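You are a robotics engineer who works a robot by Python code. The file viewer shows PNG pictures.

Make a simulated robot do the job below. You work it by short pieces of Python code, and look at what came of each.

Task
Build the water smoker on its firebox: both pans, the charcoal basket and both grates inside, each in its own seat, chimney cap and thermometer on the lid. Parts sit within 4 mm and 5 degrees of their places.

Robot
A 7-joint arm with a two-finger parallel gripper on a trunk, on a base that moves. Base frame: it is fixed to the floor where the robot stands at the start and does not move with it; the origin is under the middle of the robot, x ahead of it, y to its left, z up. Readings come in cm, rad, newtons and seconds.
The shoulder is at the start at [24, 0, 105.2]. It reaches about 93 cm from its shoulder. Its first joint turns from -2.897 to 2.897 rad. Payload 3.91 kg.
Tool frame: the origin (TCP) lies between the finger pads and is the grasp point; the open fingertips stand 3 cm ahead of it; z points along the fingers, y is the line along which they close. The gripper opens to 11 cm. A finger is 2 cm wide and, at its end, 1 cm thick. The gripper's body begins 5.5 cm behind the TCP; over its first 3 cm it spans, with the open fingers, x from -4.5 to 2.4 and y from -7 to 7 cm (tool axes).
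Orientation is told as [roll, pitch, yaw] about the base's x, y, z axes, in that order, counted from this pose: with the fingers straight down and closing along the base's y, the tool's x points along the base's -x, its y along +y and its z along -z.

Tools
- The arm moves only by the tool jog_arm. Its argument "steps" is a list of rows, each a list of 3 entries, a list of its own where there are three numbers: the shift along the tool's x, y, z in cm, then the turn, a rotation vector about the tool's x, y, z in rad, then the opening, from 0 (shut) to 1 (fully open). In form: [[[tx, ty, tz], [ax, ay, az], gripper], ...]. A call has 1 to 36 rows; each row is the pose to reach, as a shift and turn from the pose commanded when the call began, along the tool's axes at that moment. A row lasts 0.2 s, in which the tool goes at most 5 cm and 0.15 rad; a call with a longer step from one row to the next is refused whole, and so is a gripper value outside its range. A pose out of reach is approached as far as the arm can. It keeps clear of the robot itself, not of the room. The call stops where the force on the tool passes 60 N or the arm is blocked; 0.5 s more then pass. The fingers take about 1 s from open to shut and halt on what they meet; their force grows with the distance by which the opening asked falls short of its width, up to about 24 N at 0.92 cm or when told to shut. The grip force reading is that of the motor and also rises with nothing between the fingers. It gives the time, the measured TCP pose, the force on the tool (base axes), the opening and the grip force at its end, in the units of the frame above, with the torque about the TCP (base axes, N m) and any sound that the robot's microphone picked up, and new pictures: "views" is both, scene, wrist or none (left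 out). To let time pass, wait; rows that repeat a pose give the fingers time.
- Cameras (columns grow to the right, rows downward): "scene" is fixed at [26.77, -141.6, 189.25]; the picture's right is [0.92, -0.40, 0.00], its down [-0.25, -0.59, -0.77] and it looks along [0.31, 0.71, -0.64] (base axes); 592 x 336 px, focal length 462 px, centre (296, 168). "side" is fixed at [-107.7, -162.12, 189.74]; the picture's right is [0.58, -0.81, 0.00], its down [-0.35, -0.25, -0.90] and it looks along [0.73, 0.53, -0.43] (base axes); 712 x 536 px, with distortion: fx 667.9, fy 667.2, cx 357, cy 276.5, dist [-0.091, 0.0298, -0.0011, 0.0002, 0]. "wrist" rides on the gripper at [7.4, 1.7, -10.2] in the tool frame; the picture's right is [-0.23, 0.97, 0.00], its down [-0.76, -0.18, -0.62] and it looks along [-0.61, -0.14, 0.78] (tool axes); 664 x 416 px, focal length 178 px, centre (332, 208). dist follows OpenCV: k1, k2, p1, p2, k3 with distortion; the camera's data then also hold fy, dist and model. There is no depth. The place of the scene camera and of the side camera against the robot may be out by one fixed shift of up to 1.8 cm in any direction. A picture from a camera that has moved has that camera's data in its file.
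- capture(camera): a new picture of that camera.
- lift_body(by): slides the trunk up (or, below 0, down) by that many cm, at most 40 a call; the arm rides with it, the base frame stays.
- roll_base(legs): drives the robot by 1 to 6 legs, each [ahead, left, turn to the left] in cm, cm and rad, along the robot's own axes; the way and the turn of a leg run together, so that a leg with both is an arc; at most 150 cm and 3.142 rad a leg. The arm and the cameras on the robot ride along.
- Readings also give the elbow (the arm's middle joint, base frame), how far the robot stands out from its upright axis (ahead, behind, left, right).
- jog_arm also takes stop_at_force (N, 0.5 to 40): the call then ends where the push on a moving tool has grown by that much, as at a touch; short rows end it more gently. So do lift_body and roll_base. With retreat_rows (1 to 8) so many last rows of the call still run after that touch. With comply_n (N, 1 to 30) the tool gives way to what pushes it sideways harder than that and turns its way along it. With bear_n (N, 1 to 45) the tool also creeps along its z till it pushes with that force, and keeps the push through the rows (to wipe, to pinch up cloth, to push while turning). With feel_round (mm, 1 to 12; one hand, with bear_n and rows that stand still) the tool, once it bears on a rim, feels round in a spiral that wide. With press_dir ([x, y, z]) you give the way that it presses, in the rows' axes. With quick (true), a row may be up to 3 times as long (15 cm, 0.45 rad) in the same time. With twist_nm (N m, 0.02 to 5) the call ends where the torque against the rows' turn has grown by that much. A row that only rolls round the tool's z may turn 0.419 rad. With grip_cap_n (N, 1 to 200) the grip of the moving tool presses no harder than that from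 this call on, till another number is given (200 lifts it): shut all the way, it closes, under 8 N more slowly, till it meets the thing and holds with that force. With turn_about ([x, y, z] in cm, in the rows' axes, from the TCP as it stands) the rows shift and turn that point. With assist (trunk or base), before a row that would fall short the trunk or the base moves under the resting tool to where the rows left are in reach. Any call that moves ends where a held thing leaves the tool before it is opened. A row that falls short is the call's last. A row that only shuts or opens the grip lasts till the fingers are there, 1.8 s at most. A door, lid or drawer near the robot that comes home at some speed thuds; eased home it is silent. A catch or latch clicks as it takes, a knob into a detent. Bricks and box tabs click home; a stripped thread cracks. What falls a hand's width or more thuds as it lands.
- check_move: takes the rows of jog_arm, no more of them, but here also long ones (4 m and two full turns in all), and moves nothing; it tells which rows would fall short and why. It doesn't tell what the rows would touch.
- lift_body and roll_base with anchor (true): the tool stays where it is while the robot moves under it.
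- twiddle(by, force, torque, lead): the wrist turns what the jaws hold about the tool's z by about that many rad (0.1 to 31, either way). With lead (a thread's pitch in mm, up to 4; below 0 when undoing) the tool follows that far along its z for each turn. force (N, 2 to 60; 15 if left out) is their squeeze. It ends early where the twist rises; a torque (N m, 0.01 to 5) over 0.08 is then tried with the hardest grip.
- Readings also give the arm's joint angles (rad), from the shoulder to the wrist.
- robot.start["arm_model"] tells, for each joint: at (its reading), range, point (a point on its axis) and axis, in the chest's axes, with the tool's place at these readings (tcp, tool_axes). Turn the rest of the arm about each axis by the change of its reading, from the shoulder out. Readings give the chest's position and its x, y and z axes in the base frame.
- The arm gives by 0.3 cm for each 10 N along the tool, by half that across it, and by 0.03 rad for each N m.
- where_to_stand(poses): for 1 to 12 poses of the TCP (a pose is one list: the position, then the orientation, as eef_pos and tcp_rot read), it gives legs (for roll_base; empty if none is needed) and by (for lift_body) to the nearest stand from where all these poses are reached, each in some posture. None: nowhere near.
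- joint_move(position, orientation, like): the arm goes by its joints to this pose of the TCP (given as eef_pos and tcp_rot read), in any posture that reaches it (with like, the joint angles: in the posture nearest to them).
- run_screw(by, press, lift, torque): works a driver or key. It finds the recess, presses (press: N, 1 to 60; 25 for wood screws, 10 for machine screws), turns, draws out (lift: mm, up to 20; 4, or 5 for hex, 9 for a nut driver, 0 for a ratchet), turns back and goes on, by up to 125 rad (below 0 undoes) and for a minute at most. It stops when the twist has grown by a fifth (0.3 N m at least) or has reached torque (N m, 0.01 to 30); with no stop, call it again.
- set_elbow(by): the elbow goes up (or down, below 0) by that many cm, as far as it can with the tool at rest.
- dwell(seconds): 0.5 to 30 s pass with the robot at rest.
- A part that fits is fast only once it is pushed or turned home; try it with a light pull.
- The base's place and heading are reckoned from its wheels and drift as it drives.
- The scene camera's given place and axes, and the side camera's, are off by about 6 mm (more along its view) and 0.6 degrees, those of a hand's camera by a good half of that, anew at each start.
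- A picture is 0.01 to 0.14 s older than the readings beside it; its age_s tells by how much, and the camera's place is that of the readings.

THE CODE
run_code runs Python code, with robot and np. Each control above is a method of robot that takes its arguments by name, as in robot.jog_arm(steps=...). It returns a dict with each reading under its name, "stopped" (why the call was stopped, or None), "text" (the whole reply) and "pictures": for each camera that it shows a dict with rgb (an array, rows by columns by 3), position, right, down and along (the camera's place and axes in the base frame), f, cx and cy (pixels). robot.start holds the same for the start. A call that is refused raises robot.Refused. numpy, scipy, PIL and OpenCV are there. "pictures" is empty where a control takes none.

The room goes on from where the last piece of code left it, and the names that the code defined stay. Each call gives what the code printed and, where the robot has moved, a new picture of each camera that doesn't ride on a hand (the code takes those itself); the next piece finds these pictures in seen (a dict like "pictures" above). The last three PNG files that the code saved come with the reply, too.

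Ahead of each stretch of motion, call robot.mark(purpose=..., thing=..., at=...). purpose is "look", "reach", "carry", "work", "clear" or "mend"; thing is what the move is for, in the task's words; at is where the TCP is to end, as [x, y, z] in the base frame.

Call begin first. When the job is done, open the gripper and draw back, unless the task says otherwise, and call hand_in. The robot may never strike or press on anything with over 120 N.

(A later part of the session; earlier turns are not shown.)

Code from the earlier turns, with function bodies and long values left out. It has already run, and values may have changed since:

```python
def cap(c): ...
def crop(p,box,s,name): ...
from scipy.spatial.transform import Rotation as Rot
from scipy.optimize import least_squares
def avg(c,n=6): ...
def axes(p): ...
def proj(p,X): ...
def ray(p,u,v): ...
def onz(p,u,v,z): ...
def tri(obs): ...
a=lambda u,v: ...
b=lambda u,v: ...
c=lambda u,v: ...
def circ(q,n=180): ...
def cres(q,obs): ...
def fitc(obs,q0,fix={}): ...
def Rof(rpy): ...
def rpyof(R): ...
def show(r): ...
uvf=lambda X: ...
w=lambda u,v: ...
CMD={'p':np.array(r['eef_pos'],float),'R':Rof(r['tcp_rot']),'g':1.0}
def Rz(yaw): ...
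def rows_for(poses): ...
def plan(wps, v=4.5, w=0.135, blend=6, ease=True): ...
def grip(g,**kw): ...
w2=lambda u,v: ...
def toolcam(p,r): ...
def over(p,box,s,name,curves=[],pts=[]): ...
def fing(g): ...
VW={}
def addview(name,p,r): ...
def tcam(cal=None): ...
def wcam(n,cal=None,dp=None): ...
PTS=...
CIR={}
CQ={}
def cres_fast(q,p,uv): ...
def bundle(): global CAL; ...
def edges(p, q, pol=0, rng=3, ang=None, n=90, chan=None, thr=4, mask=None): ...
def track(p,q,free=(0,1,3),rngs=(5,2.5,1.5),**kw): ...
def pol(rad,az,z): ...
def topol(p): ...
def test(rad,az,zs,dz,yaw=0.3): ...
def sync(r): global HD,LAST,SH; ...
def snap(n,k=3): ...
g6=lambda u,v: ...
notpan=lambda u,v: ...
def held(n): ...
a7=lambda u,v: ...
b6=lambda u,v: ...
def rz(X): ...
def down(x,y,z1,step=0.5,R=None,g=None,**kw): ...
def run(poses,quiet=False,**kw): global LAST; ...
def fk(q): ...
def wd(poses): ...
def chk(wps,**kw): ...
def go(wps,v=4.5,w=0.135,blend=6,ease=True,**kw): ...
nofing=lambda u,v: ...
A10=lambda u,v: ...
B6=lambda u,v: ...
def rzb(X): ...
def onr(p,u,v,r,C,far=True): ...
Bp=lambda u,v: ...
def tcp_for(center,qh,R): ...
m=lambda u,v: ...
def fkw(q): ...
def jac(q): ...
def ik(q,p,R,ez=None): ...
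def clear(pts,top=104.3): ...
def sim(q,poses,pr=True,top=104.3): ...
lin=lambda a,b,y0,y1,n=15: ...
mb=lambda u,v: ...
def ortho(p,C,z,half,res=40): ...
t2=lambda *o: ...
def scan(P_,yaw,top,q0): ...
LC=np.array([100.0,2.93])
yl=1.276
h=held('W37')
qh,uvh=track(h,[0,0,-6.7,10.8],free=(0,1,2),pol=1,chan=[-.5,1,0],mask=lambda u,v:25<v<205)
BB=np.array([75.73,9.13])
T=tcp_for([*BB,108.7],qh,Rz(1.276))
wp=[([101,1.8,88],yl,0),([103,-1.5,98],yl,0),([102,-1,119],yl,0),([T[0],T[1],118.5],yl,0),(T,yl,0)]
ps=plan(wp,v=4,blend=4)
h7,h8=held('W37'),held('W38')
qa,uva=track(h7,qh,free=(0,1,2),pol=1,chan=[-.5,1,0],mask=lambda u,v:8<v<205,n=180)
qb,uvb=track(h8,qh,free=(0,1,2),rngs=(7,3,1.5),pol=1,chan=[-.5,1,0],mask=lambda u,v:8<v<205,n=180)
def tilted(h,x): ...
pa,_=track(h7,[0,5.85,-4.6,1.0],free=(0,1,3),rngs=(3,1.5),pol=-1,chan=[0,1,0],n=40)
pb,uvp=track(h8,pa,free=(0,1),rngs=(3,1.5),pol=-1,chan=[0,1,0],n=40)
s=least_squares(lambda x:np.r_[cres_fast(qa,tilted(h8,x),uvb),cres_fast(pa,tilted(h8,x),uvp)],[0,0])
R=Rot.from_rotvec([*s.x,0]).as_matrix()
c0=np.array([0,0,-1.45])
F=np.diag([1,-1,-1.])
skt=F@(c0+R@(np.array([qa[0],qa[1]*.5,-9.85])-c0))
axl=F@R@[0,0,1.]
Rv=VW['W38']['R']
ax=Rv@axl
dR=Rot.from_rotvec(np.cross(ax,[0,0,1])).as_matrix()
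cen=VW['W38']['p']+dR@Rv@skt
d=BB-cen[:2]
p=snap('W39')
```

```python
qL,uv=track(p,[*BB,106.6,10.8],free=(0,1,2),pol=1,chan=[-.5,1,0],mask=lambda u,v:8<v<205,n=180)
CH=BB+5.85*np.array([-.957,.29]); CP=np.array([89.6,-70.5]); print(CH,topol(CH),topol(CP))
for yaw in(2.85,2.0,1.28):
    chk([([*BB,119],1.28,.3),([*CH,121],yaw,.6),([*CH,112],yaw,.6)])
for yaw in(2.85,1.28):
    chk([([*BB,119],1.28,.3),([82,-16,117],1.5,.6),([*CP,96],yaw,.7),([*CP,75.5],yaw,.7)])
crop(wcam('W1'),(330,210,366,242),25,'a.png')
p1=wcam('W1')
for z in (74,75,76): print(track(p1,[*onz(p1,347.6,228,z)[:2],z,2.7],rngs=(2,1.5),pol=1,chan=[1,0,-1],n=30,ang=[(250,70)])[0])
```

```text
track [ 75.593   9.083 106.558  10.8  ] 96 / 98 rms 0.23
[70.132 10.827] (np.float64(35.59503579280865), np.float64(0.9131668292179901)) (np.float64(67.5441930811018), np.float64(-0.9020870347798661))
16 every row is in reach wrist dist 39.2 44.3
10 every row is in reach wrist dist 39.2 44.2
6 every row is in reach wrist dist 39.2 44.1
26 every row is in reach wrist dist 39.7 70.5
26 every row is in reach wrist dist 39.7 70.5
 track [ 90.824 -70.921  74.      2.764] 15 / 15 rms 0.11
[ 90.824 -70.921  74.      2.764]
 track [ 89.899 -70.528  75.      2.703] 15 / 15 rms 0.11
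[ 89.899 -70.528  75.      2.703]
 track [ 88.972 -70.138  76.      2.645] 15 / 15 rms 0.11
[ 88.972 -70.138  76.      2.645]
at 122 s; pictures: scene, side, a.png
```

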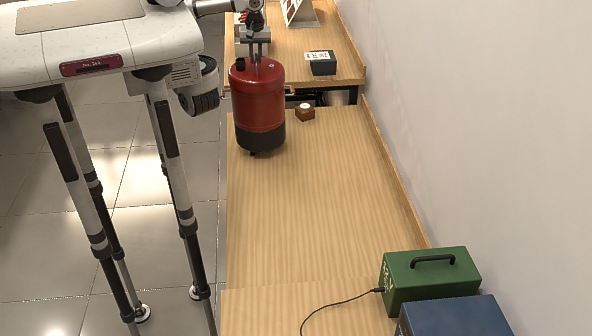

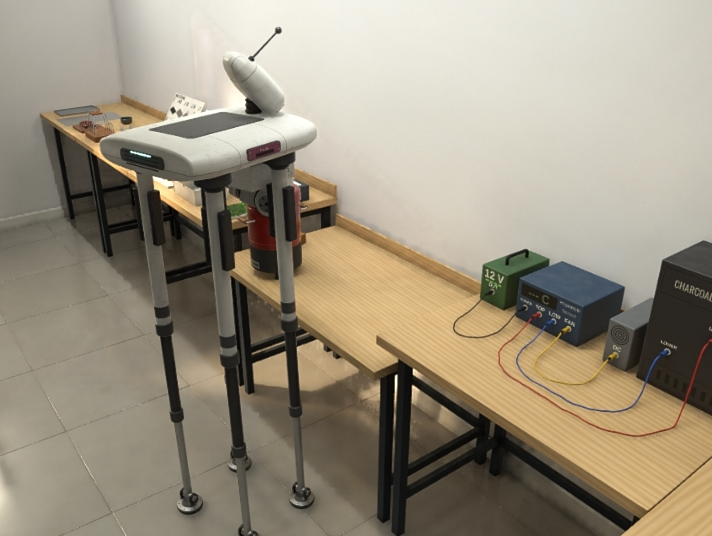

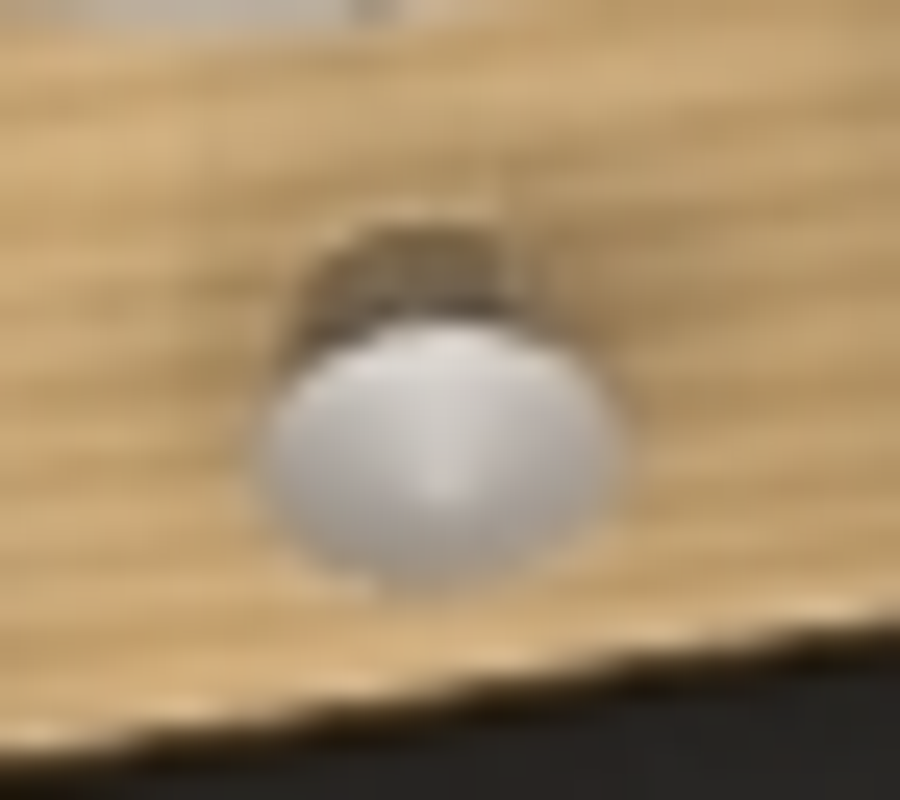

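```python
robot.mark(purpose='clear',thing='lid',at=[*BB,120])
grip(0.3,quiet=True); p40=snap('W40')
CP=np.array([89.1,-70.4])
robot.mark(purpose='reach',thing='chimney cap',at=[*CP,76.5])
r=go([([*CMD['p'][:2],121],1.28,.3),([82,-16,118],1.7,.55),([*CP,101],2.85,.68),([*CP,85],2.85,.68)],blend=4.5)
p=snap('W41'); crop(p,(0,0,664,416),2,'b.png'); crop(p40,(250,110,450,210),6,'a.png')
```

```text
W40 read [ 75.67   8.96 113.08] cam-derived [ 75.69    9.145 113.013] [0.033 0.001 1.27 ] [0.032 0.001 1.271]
25 every row is in reach wrist dist 40.3 68.0
25 rows; cmd [ 89.1 -70.4  85. ] [0.   0.   2.85]
t: 127.9 | eef_pos: [88.91, -70.54, 84.99] | tcp_rot: [0.001, -0.001, 2.849] | ft_force: [0.5, 0.0, -0.4] | wrist_torque: [0.0, -0.01, -0.01] | finger_gap: 7.46 | gripper_force: 0.1 | joint angles: [0.475, 1.52, 1.827, 0.895, 1.445, 1.339, -1.073] | elbow: [78.32, -36.58, 113.59] | joints allow a turn about the tool's z of: [4.014, -1.92] | trunk travel left (down, up): [-67.6, 0.6]
W41 read [ 88.91 -70.54  84.99] cam-derived [ 89.082 -70.475  85.1  ] [ 0.001 -0.001  2.849] [0.001 0.001 2.851]
at 128 s; pictures: scene, side, b.png, a.png
```

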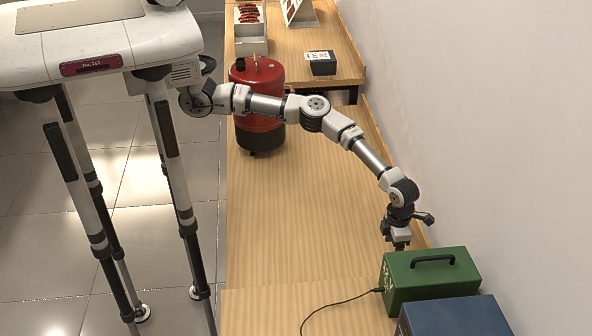

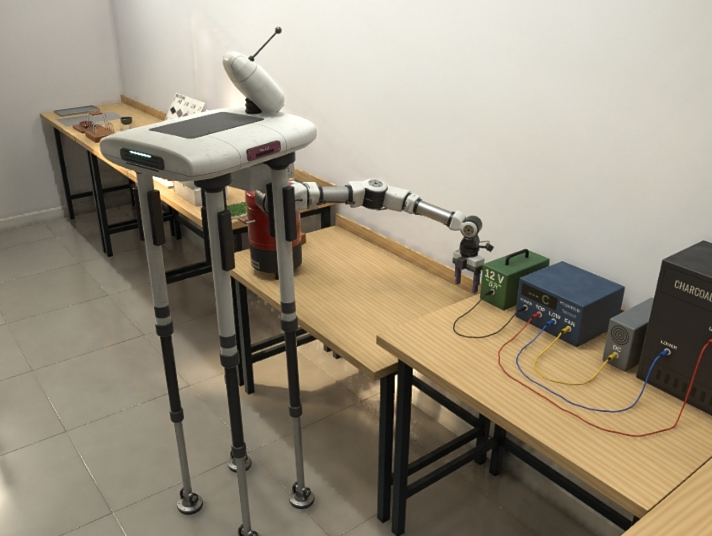

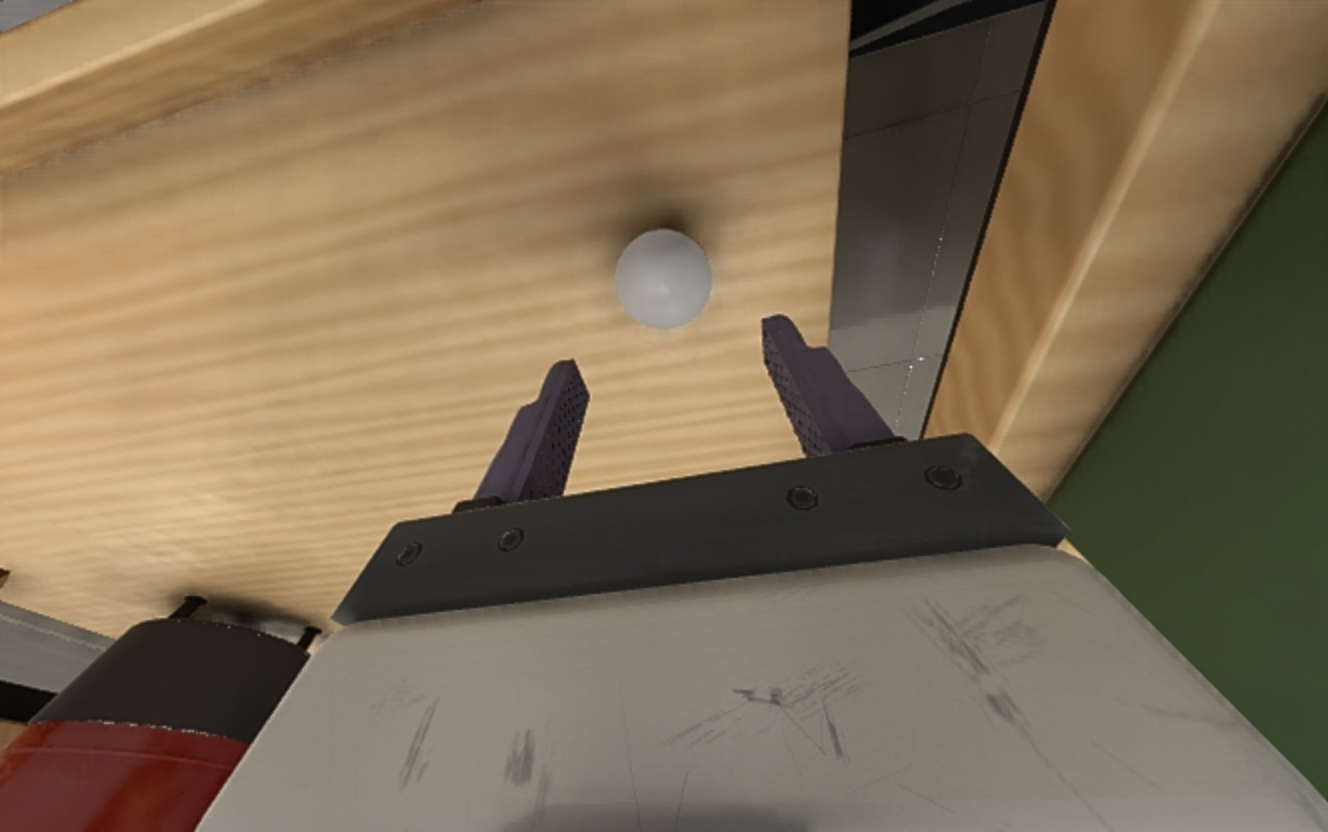

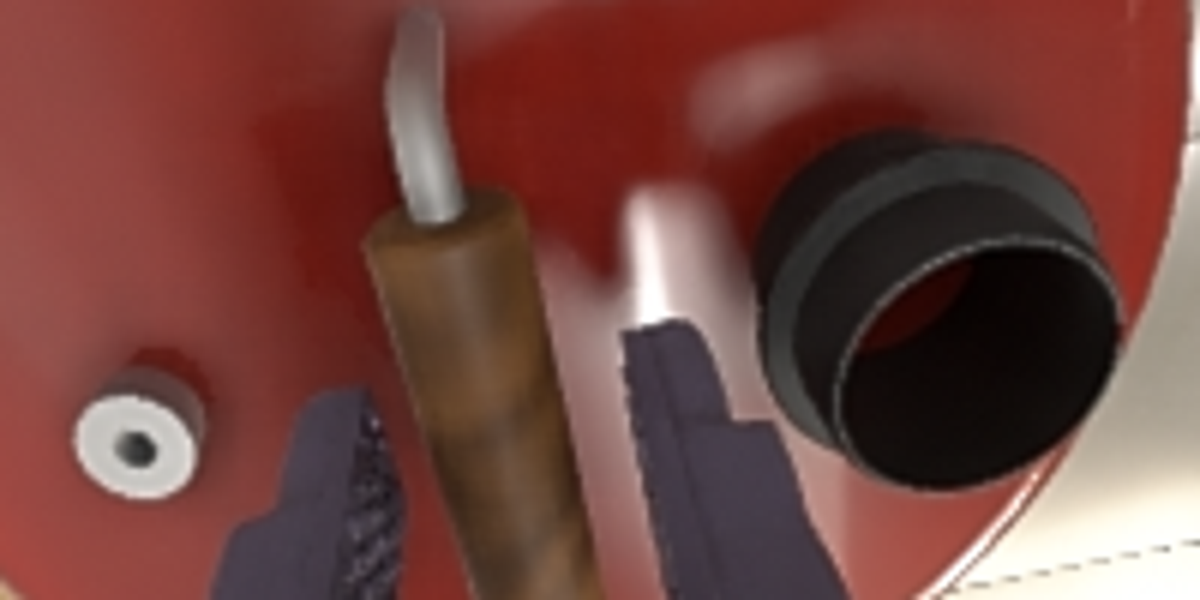

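```python
for z in (75,75.5,76): qc,uvc=track(p,[*onz(p,331.8,140.3,z)[:2],z,2.6],rngs=(3,1.5),pol=1,chan=[1,0,-1],n=60)
print('base near edge W1',onz(p1,330+425/25,210+218/25,72.05))
# chimney on the table: top rim and collar from several views
CIR['chim']={'W13':np.array([[553,555],[590,523],[660,535],[708,610],[665,643],[590,617]])/6+[95,90],
             'W36':np.array([[783,352],[805,313],[850,300],[884,330],[866,370],[822,386]])/2}
CQ['chim']=np.array([94.4,4.6,80.4,1.8]); bundle()
a40=lambda u,v:(wcam('W40'),250+u/6,110+v/6)
rim=[a40(838,410),a40(870,320),a40(930,268),a40(1020,240),a40(1095,265),a40(1122,325),a40(1085,420),a40(950,491),a40(870,468)]
for z in (111.4,111.6,111.8): print(fitc(rim,[70,11,z,1.8],fix={2:z}))
col=[a40(765,330),a40(800,240),a40(870,172),a40(970,143),a40(1060,178),a40(1095,230),a40(785,410)]
for z in (109.5,110,110.5): print('collar',fitc(col,[70,11,z,2.1],fix={2:z}))
print('port',onz(*a40(135,449),108.45))
```

```text
track [ 89.808 -70.738  75.      2.715] 59 / 60 rms 0.15
 track [ 89.951 -70.817  75.5     2.647] 59 / 60 rms 0.15
 track [ 90.094 -70.896  76.      2.579] 59 / 60 rms 0.15
base near edge W1 [ 87.975 -69.539  72.05 ]
cal [-0.112 -0.339  0.127 -0.005  0.002 -0.003] sd [0.038 0.023 0.084 0.001 0.001 0.001] fing [-0.051  0.097 -0.006] cost 142.06212002076126
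knob [ 50.115 -59.621  75.805] [0.132 0.187 0.692]
tc [ 38.235 -65.152  72.821] [0.156 0.219 0.523]
nc [ 37.91  -66.009  86.187] [0.085 0.121 0.18 ]
port [105.628   1.193  77.314] [0.054 0.056 0.115]
ash [ 50.287 -59.867  73.481   6.977] [0.048 0.056 0.162 0.038]
fire [75.822  9.02  85.479 10.437] [0.036 0.035 0.095 0.038]
g1 [ 68.528 -22.661  72.264   9.43 ] [0.034 0.039 0.09  0.014]
body [ 90.456 -48.769  91.868  10.341] [0.048 0.058 0.095 0.027]
top [ 75.704   9.152 104.235  10.486] [0.029 0.032 0.089 0.048]
g2 [ 98.101 -24.48   72.245  10.068] [0.039 0.038 0.095 0.017]
wseat [75.631  9.331 91.904  8.764] [0.041 0.063 0.194 0.079]
skirt [100.053   2.973  71.968  10.908] [0.044 0.096 0.101 0.088]
chim [94.474  4.609 80.362  1.722] [0.065 0.053 0.11  0.021]
(array([ 70.012,  10.881, 111.4  ,   1.688]), np.float64(0.13))
(array([ 70.054,  10.738, 111.6  ,   1.659]), np.float64(0.13))
(array([ 70.097,  10.594, 111.8  ,   1.631]), np.float64(0.13))
collar (array([ 69.976,  10.937, 109.5  ,   2.234]), np.float64(0.29))
collar (array([ 70.069,  10.625, 110.   ,   2.152]), np.float64(0.29))
collar (array([ 70.163,  10.314, 110.5  ,   2.07 ]), np.float64(0.29))
port [ 81.191   7.314 108.45 ]
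at 128 s; pictures: none, as the robot has not moved
```

```python
r=go([([89.92,-70.67,76.1],2.85,.62)],v=3,quiet=True)
p=snap('W42'); qc2,_=track(p,[89.85,-70.75,75.1,2.7],free=(0,1,2),rngs=(5,2,1.5),pol=1,chan=[1,0,-1],n=60,mask=lambda u,v:v<212)
print(VW['W42']['p'])
crop(p,(230,110,440,260),6,'a.png')
```

```text
5 every row is in reach wrist dist 68.3 70.6
W42 read [ 89.53 -70.55  76.14] cam-derived [ 89.757 -70.617  76.103] [ 0.001 -0.006  2.849] [ 0.001 -0.003  2.849]
 track [ 89.763 -70.732  75.014   2.7  ] 47 / 47 rms 0.2
[ 89.643 -70.583  76.122]
at 129 s; pictures: scene, side, a.png
```

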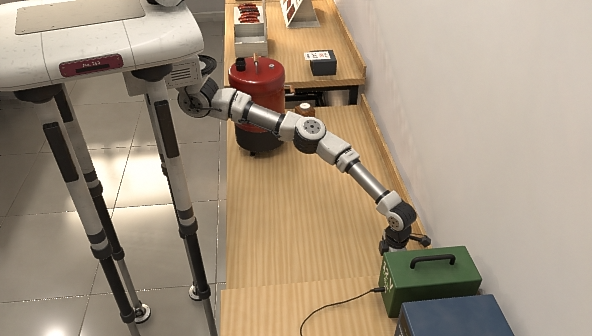

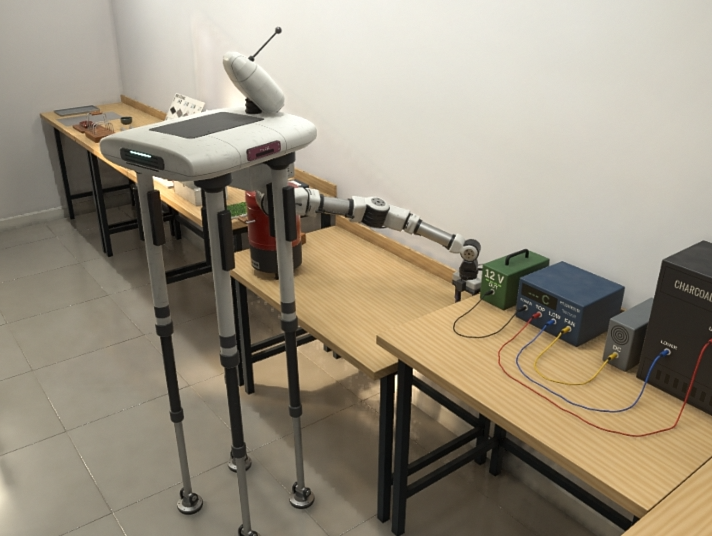

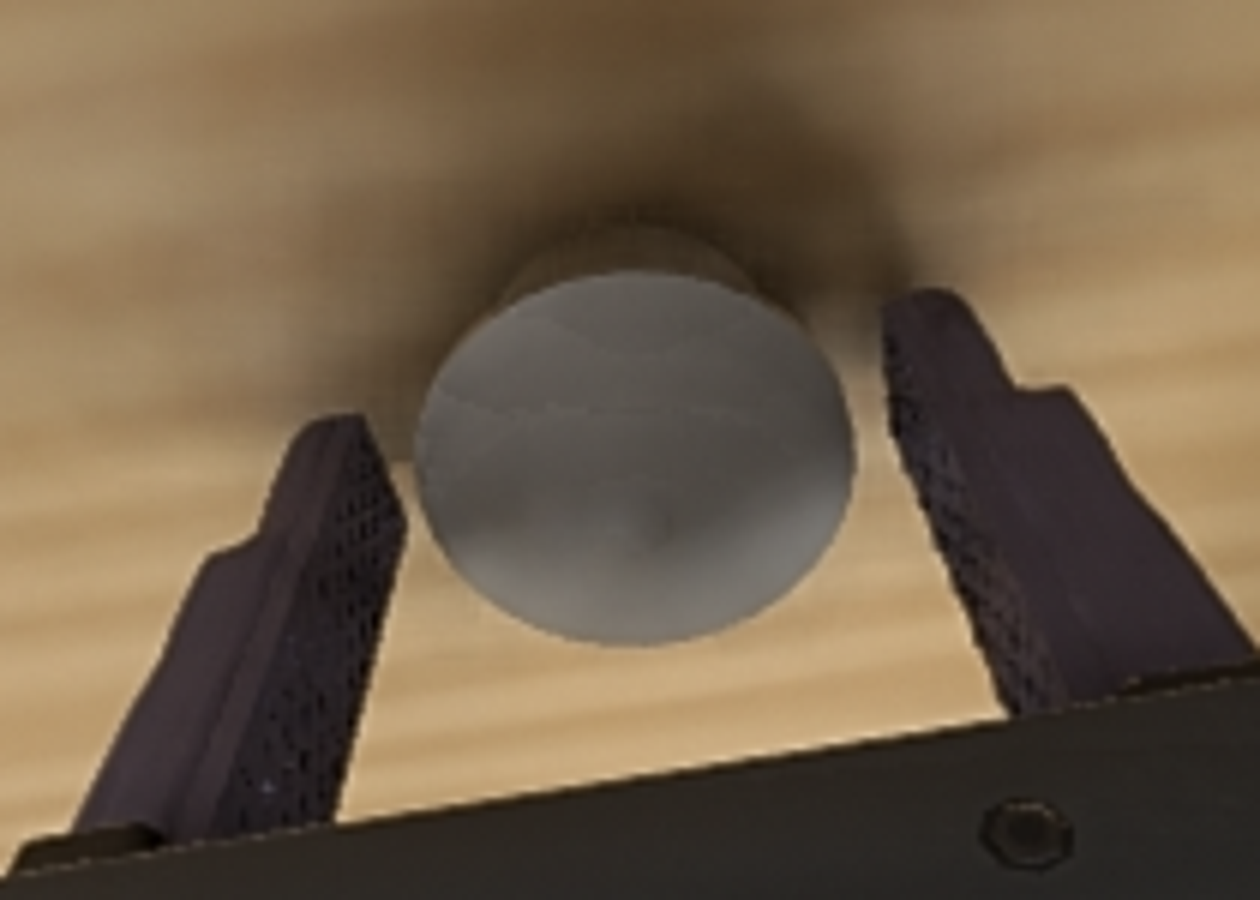

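```python
r=grip(0)
p=snap('W43'); h=held('W43'); qh,uvh=track(h,[0,0,-1.1,2.7],free=(0,1,2),rngs=(5,2,1.5),pol=1,chan=[1,0,-1],n=60,ang=[(310,50),(130,230)])
CH=np.array([70.02,10.85])
robot.mark(purpose='carry',thing='chimney cap',at=[*CH,113.8])
r=go([([88.5,-67,92],2.85,0),([76,-16,120],2.85,0),([CH[0]+1,CH[1]-7,120],2.85,0)],blend=6)
p=snap('W44'); crop(p,(0,0,664,416),2,'b.png')
```

```text
1 rows; cmd [ 89.92 -70.67  76.1 ] [0.   0.   2.85]
t: 130.5 | eef_pos: [89.54, -70.54, 76.17] | tcp_rot: [0.001, -0.004, 2.849] | ft_force: [0.2, 0.4, -0.9] | mean force: [0.01, -0.27, 0.16] | wrist_torque: [-0.02, 0.02, -0.01] | finger_gap: 5.23 | gripper_force: 23.7 | joint angles: [0.576, 1.37, 1.852, 0.658, 1.468, 1.244, -0.956] | elbow: [75.56, -39.24, 107.79] | joints allow a turn about the tool's z of: [3.84, -1.92] | trunk travel left (down, up): [-67.6, 0.6]
W43 read [ 89.54 -70.54  76.17] cam-derived [ 89.758 -70.612  76.138] [ 0.001 -0.004  2.849] [ 0.    -0.003  2.849]
 track [ 0.148  0.002 -1.126  2.7  ] 34 / 34 rms 0.18
24 every row is in reach wrist dist 36.4 69.8
24 rows; cmd [ 71.02   3.85 120.  ] [0.   0.   2.85]
t: 135.8 | eef_pos: [71.06, 3.9, 119.95] | tcp_rot: [0.001, -0.002, 2.847] | ft_force: [0.0, 0.9, -0.4] | wrist_torque: [0.0, 0.05, 0.02] | finger_gap: 5.23 | gripper_force: 23.6 | joint angles: [-1.948, 1.885, 0.979, 2.182, 0.955, 1.831, -0.126] | elbow: [38.43, 15.42, 129.28] | joints allow a turn about the tool's z of: [3.142, -0.175] | trunk travel left (down, up): [-67.6, 0.6]
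W44 read [ 71.06   3.9  119.95] cam-derived [ 71.202   4.024 119.911] [ 0.001 -0.002  2.847] [0.001 0.001 2.848]
at 136 s; pictures: scene, side, b.png
```

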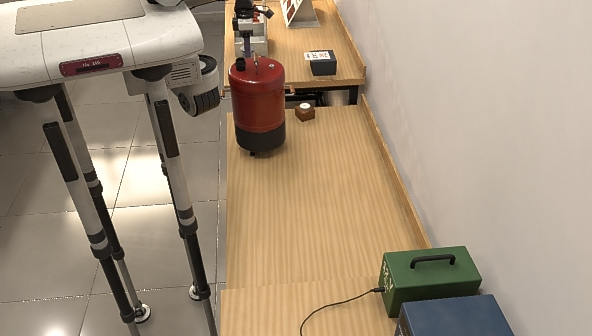

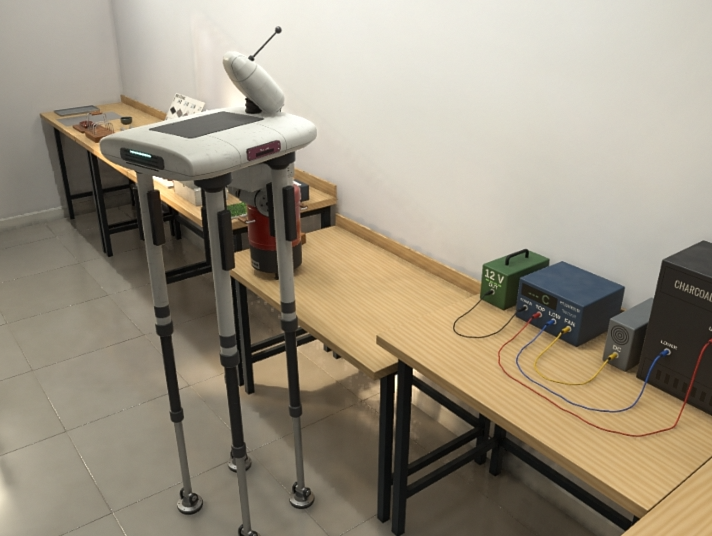

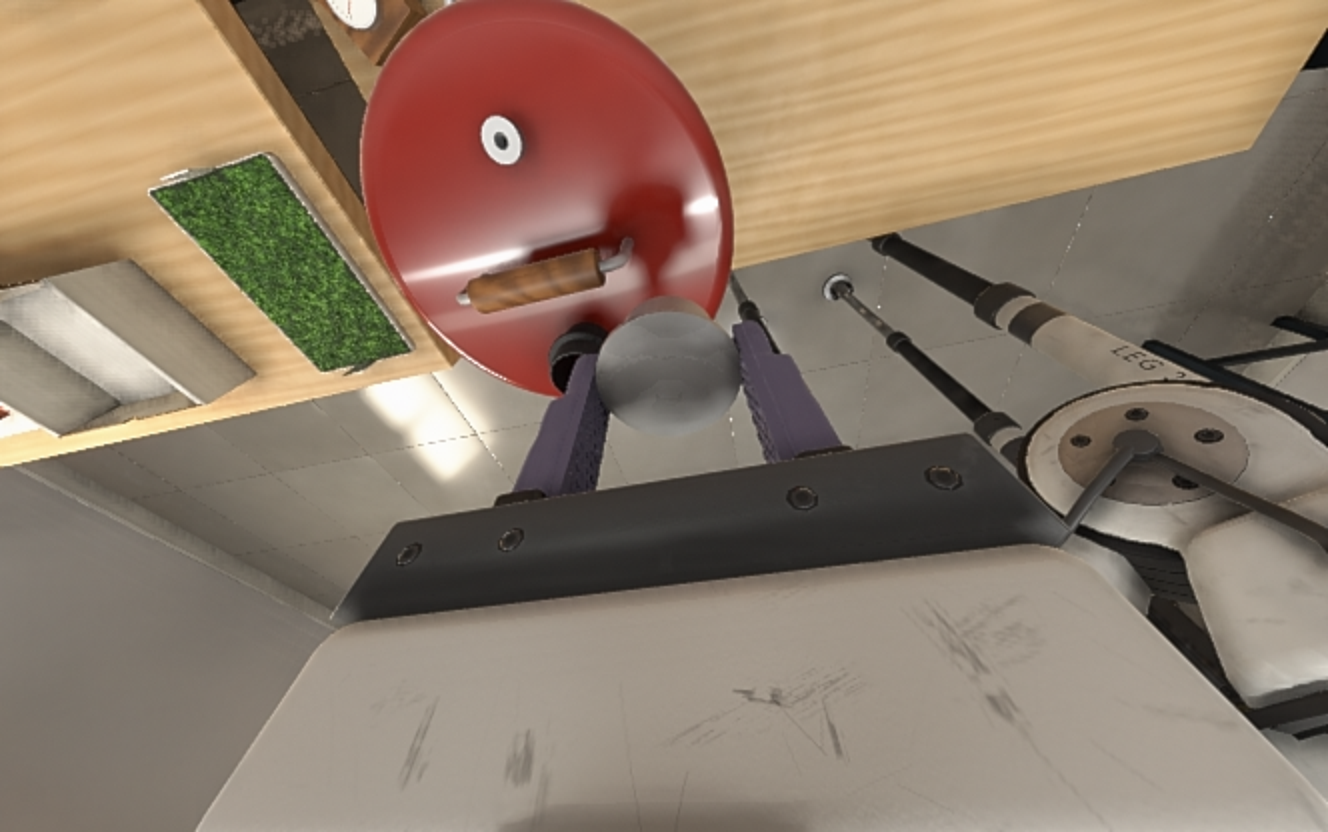

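```python
PTS['port2']=[('W40',250+135/6,110+449/6),('W44',250.7,70.6)]
CIR['chim2']={'W40':np.array([x[1:] for x in rim])}; CQ['chim2']=np.array([70.02,10.85,111.45,1.7])
CIR['lid2']={}
for n in('W40','W44'):
    q_,uv=track(wcam(n),[75.6,9.1,106.5,10.8],free=(0,1,2),pol=1,chan=[-.5,1,0],mask=(lambda u,v:8<v<205) if n=='W40' else (lambda u,v:8<v<140 or (u<270 and v<200)),n=180); CIR['lid2'][n]=uv; CQ['lid2']=q_
bundle(); p=wcam('W44')
h=held('W44'); qh,uvh=track(h,qh,free=(0,1,2),rngs=(2,1.5),pol=0,n=60,ang=[(310,50),(130,230)])
over(p,(255,135,395,230),9,'a.png',[proj(p,circ(CQ['chim2'],60)),proj(p,circ([*CQ['chim2'][:2],109.7,2.2],60)),proj(h,circ(qh,60)),proj(h,circ([qh[0],qh[1],qh[2]-3,2.15],60))])
```

```text
track [ 75.618   9.089 106.564  10.8  ] 95 / 100 rms 0.23
 track [ 75.592   9.072 106.438  10.8  ] 87 / 99 rms 0.28
cal [-0.116 -0.341  0.128 -0.005  0.002 -0.003] sd [0.036 0.022 0.083 0.001 0.001 0.001] fing [-0.051  0.096 -0.007] cost 147.9694497114445
knob [ 50.113 -59.623  75.806] [0.132 0.187 0.692]
tc [ 38.231 -65.155  72.818] [0.156 0.219 0.523]
nc [ 37.91  -66.012  86.186] [0.084 0.121 0.179]
port [105.628   1.193  77.313] [0.054 0.056 0.114]
port2 [ 81.205   7.322 108.434] [0.09  0.087 0.239]
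ash [ 50.285 -59.869  73.479   6.977] [0.047 0.055 0.161 0.038]
fire [75.825  9.019 85.477 10.436] [0.035 0.035 0.094 0.037]
g1 [ 68.53  -22.662  72.264   9.429] [0.033 0.038 0.09  0.014]
body [ 90.459 -48.765  91.867  10.341] [0.048 0.058 0.093 0.028]
top [ 75.705   9.152 104.235  10.484] [0.029 0.031 0.089 0.047]
g2 [ 98.102 -24.481  72.244  10.067] [0.039 0.038 0.094 0.017]
wseat [75.631  9.33  91.904  8.763] [0.041 0.063 0.194 0.079]
skirt [100.054   2.968  71.968  10.906] [0.044 0.096 0.1   0.088]
chim [94.476  4.608 80.361  1.722] [0.065 0.052 0.11  0.021]
chim2 [ 69.365  13.058 108.345   2.126] [0.049 0.048 0.037 0.015]
lid2 [ 75.594   9.01  106.706  10.7  ] [0.041 0.078 0.199 0.101]
 track [ 0.203  0.015 -1.008  2.7  ] 19 / 21 rms 0.31
at 136 s; pictures: a.png
```

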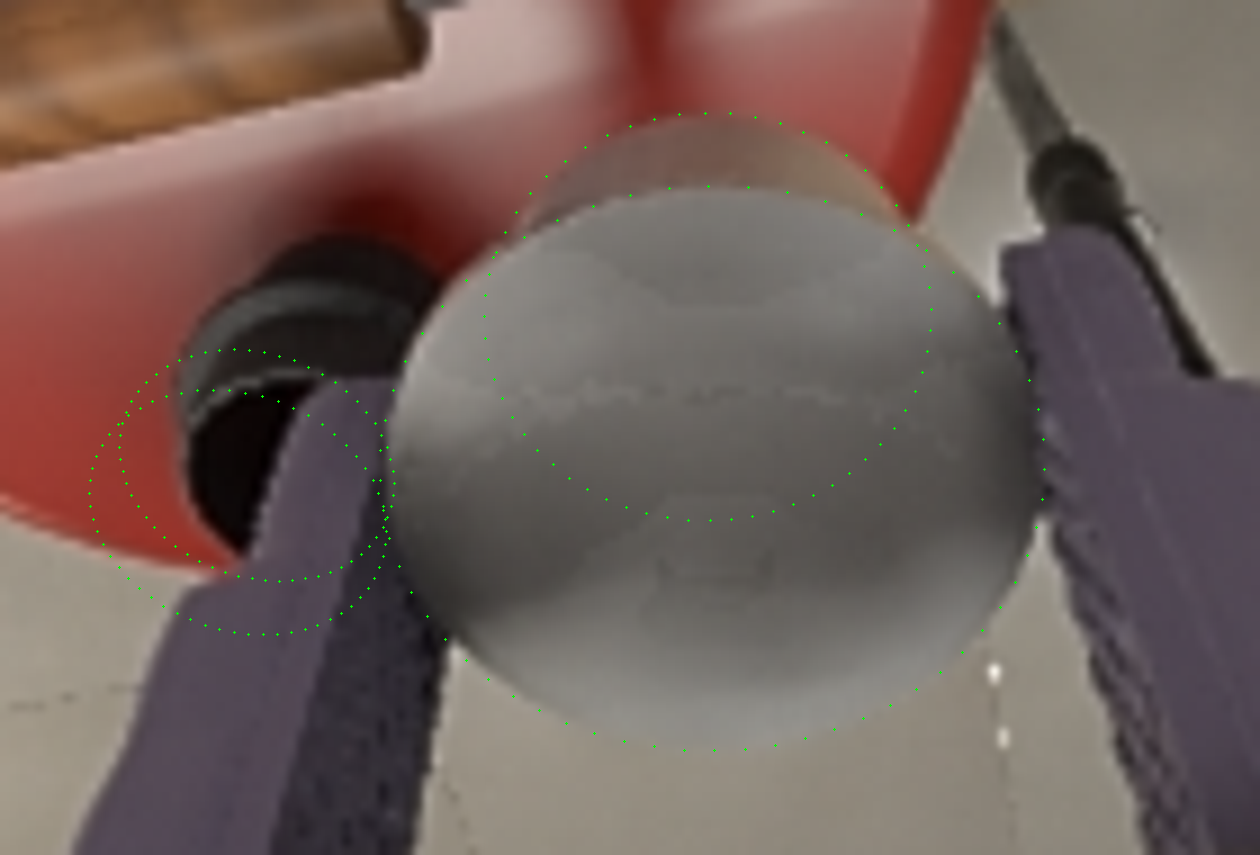

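```python
CIR['chim2']['W44']=np.array([[186,440],[215,396],[270,376],[190,500],[232,552]])/9+[255,135]; CQ['chim2']=np.array([70.02,10.85,111.45,1.7])
import io,contextlib
with contextlib.redirect_stdout(io.StringIO()): bundle()
print(CQ['chim2'],VW['W44']['p']+VW['W44']['dp'][:3]); p=wcam('W44')
over(p,(255,135,395,230),9,'a.png',[proj(p,circ(CQ['chim2'],60)),proj(p,circ([*CQ['chim2'][:2],109.7,2.2],60))])
```

```text
[ 70.041  10.821 111.442   1.678] [ 71.121   3.977 119.942]
at 136 s; pictures: a.png
```

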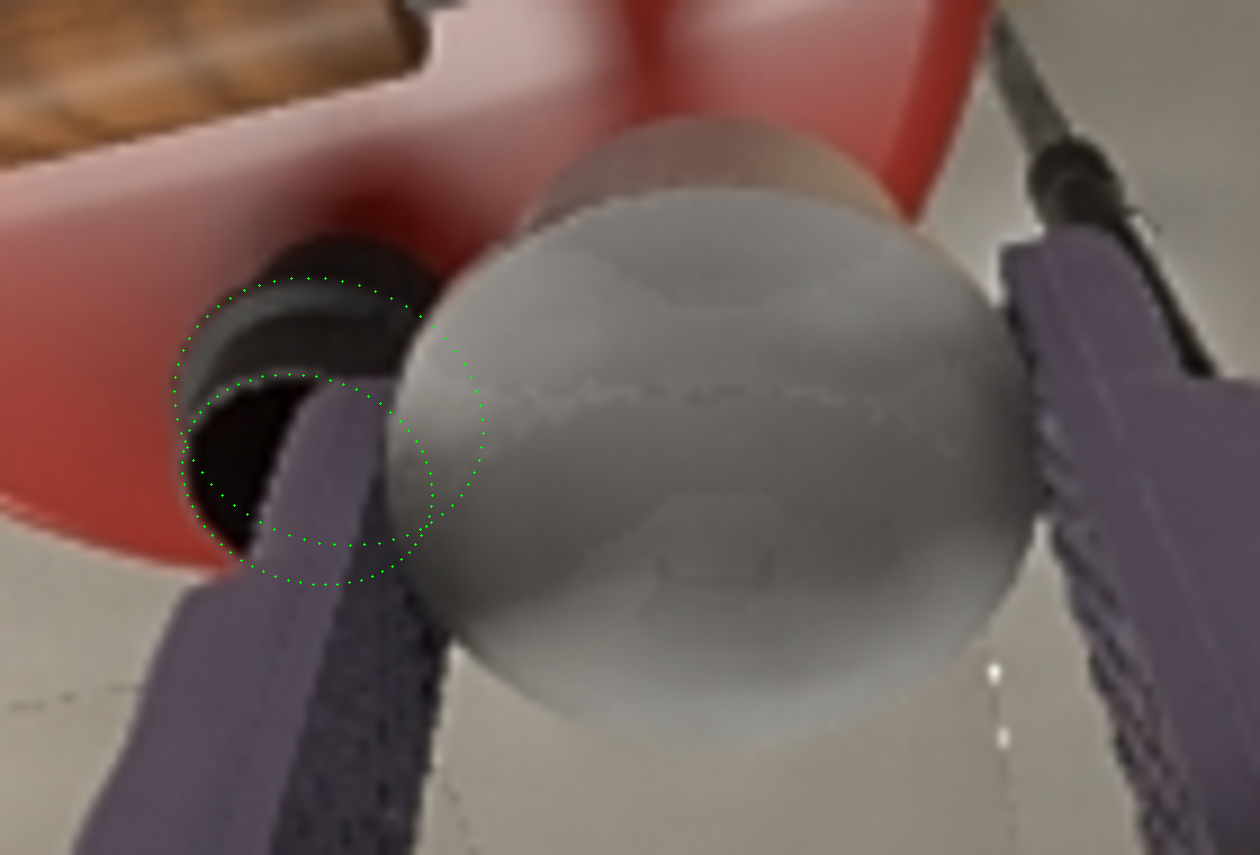

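```python
CH=CQ['chim2'][:2].copy(); PORT=np.array([81.205,7.322,108.43])
r=go([([69.82,10.8,119],2.85,0),([69.82,10.8,116.4],2.85,0)],v=3,blend=2,quiet=True)
p=snap('W45'); qp,_=track(p,[*PORT,0.92],free=(0,1,3),rngs=(4,2,1.5),pol=-1,chan=[0,1,0],n=40)
qp0,_=track(wcam('W44'),[*PORT,0.92],free=(0,1,3),rngs=(4,2,1.5),pol=-1,chan=[0,1,0],n=40)
capc=VW['W45']['p']+VW['W45']['R']@[0.16,0,4.05]; d=CH+(qp-qp0)[:2]-capc[:2]; print(capc,d)
assert np.linalg.norm(d)<.5
r=down(*(CMD['p'][:2]+d),113.0,step=0.3,stop_at_force=5)
p=snap('W46'); crop(p,(0,0,664,416),2,'b.png')
crop(avg('scene',3),(215,25,295,95),12,'a.png')
```

```text
5 every row is in reach wrist dist 39.9 41.9
W45 read [ 69.89  10.89 116.33] cam-derived [ 70.035  11.13  116.391] [ 0.001 -0.002  2.849] [0.001 0.001 2.848]
Traceback (most recent call last):
  File "code74", line 4, in <module>
    p=snap('W45'); qp,_=track(p,[*PORT,0.92],free=(0,1,3),rngs=(4,2,1.5),pol=-1,chan=[0,1,0],n=40)
                        ~~~~~^^^^^^^^^^^^^^^^^^^^^^^^^^^^^^^^^^^^^^^^^^^^^^^^^^^^^^^^^^^^^^^^^^^^^
  File "code9", line 77, in track
    s=least_squares(f,q[free],loss='cauchy',f_scale=.4); q[free]=s.x
  File "code9", line 76, in f
    qq=q.copy();qq[free]=x;return cres_fast(qq,p,uv)
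                                  ~~~~~~~~~^^^^^^^^^
  File "code9", line 26, in cres_fast
    d=np.c_[(uv[:,0]-p['cx'])/p['f'],(uv[:,1]-p['cy'])/p['f'],np.ones(len(uv))]@axes(p)
             ~~^^^^^
IndexError: too many indices for array: array is 1-dimensional, but 2 were indexed
at 137 s; pictures: scene, side
```

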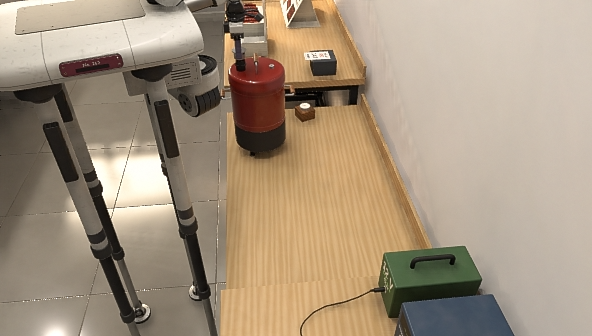

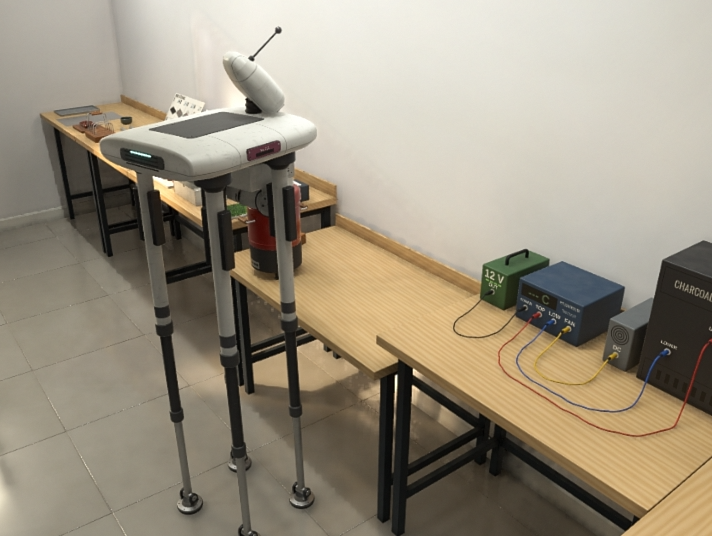

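```python
ql,uv=track(p,CQ['lid2'],free=(0,1),rngs=(3,1.5),pol=1,chan=[-.5,1,0],mask=lambda u,v:8<v<190 and not(270<u<400),n=180)
capc=VW['W45']['p']+VW['W45']['R']@[0.16,0,4.05]; d=CH+(ql-CQ['lid2'])[:2]-capc[:2]; print(capc,d)
over(p,(160,0,480,250),4,'b.png',[proj(p,circ(ql)),proj(p,circ([*CH,109.7,2.2],60))])
crop(avg('scene',3),(215,25,295,95),12,'a.png')
```

```text
track [ 75.672   9.065 106.736  10.677] 55 / 70 rms 0.39
[ 70.113  10.961 112.31 ] [ 0.001 -0.072]
at 137 s; pictures: b.png, a.png
```

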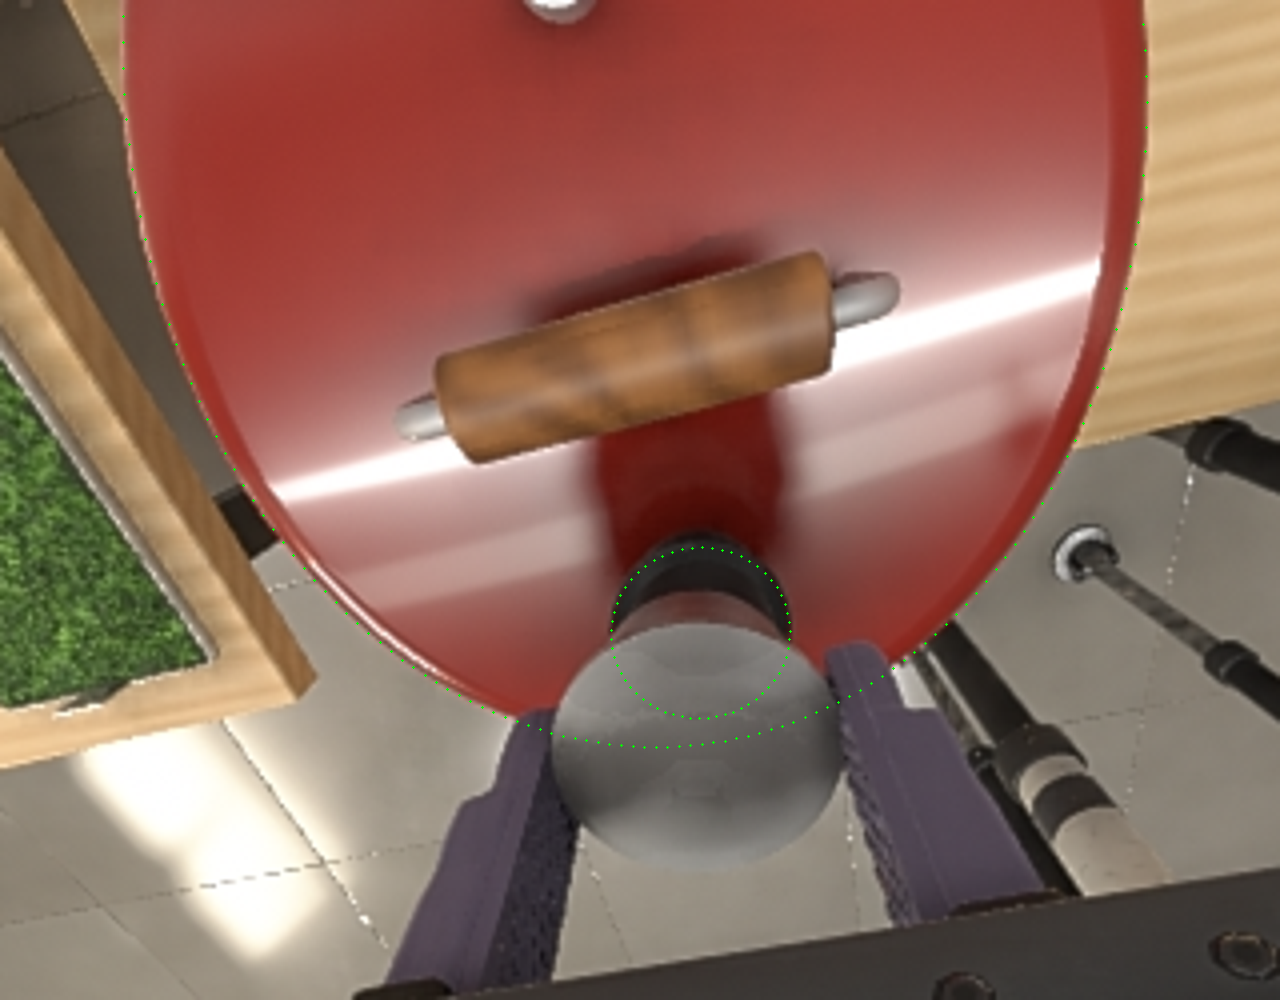

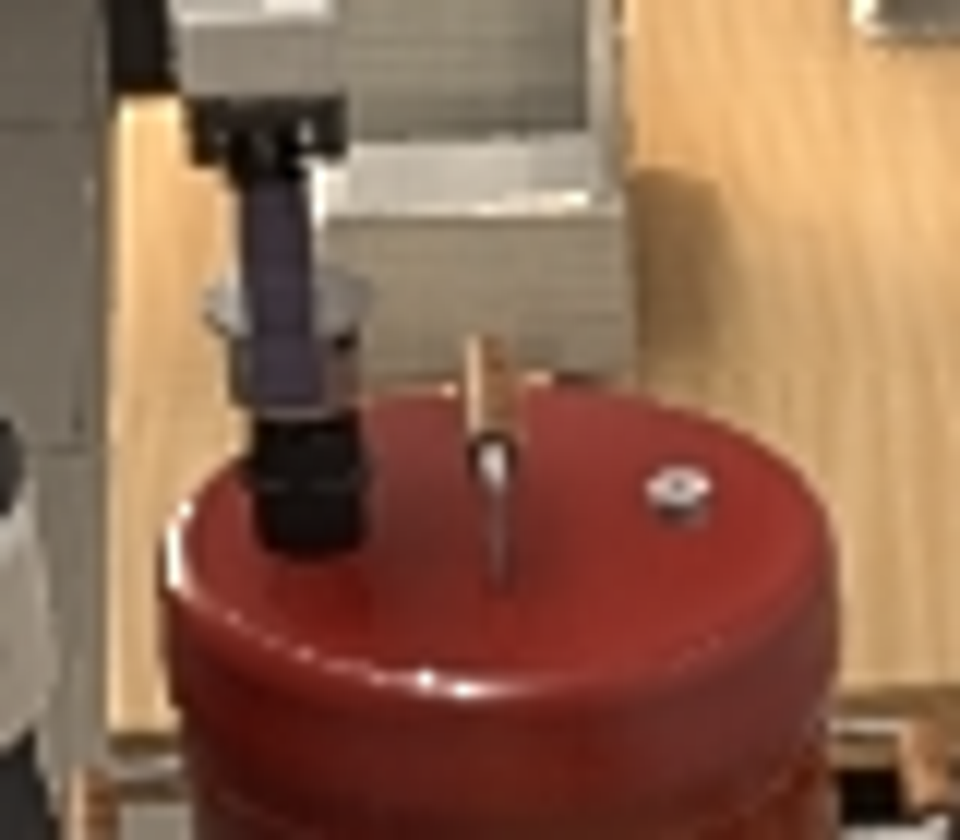

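```python
r=down(*(CMD['p'][:2]+[0,-0.09]),113.0,step=0.3,stop_at_force=5)
p=snap('W46'); crop(p,(230,90,440,260),6,'b.png')
crop(avg('scene',3),(215,25,295,95),12,'a.png')
h=held('W46'); track(h,qh,free=(0,1,2),rngs=(3,1.5),pol=0,n=60,ang=[(310,50),(130,230)]);
```

```text
12 rows; cmd [ 69.82  10.71 114.24] [0.   0.   2.85]
t: 139.7 | eef_pos: [69.85, 10.77, 114.24] | tcp_rot: [-0.001, 0.0, 2.849] | ft_force: [0.7, 0.6, 0.9] | wrist_torque: [0.04, 0.02, -0.03] | finger_gap: 5.23 | gripper_force: 24.3 | joint angles: [-2.04, 1.78, 1.131, 2.166, 1.14, 1.803, 0.065] | elbow: [35.54, 15.52, 125.06] | joints allow a turn about the tool's z of: [2.967, 0.0] | trunk travel left (down, up): [-67.7, 0.6] | stopped in row 9: the force on the tool changed by as much as was asked; the commanded pose now lies on the row's line, as far along as the tool got
W46 read [ 69.85  10.77 114.24] cam-derived [ 70.092  10.754 114.194] [-0.001  0.     2.849] [0.    0.002 2.849]
 track [ 0.177  0.009 -1.08   2.7  ] 25 / 25 rms 0.21
at 140 s; pictures: scene, side, b.png, a.png
```

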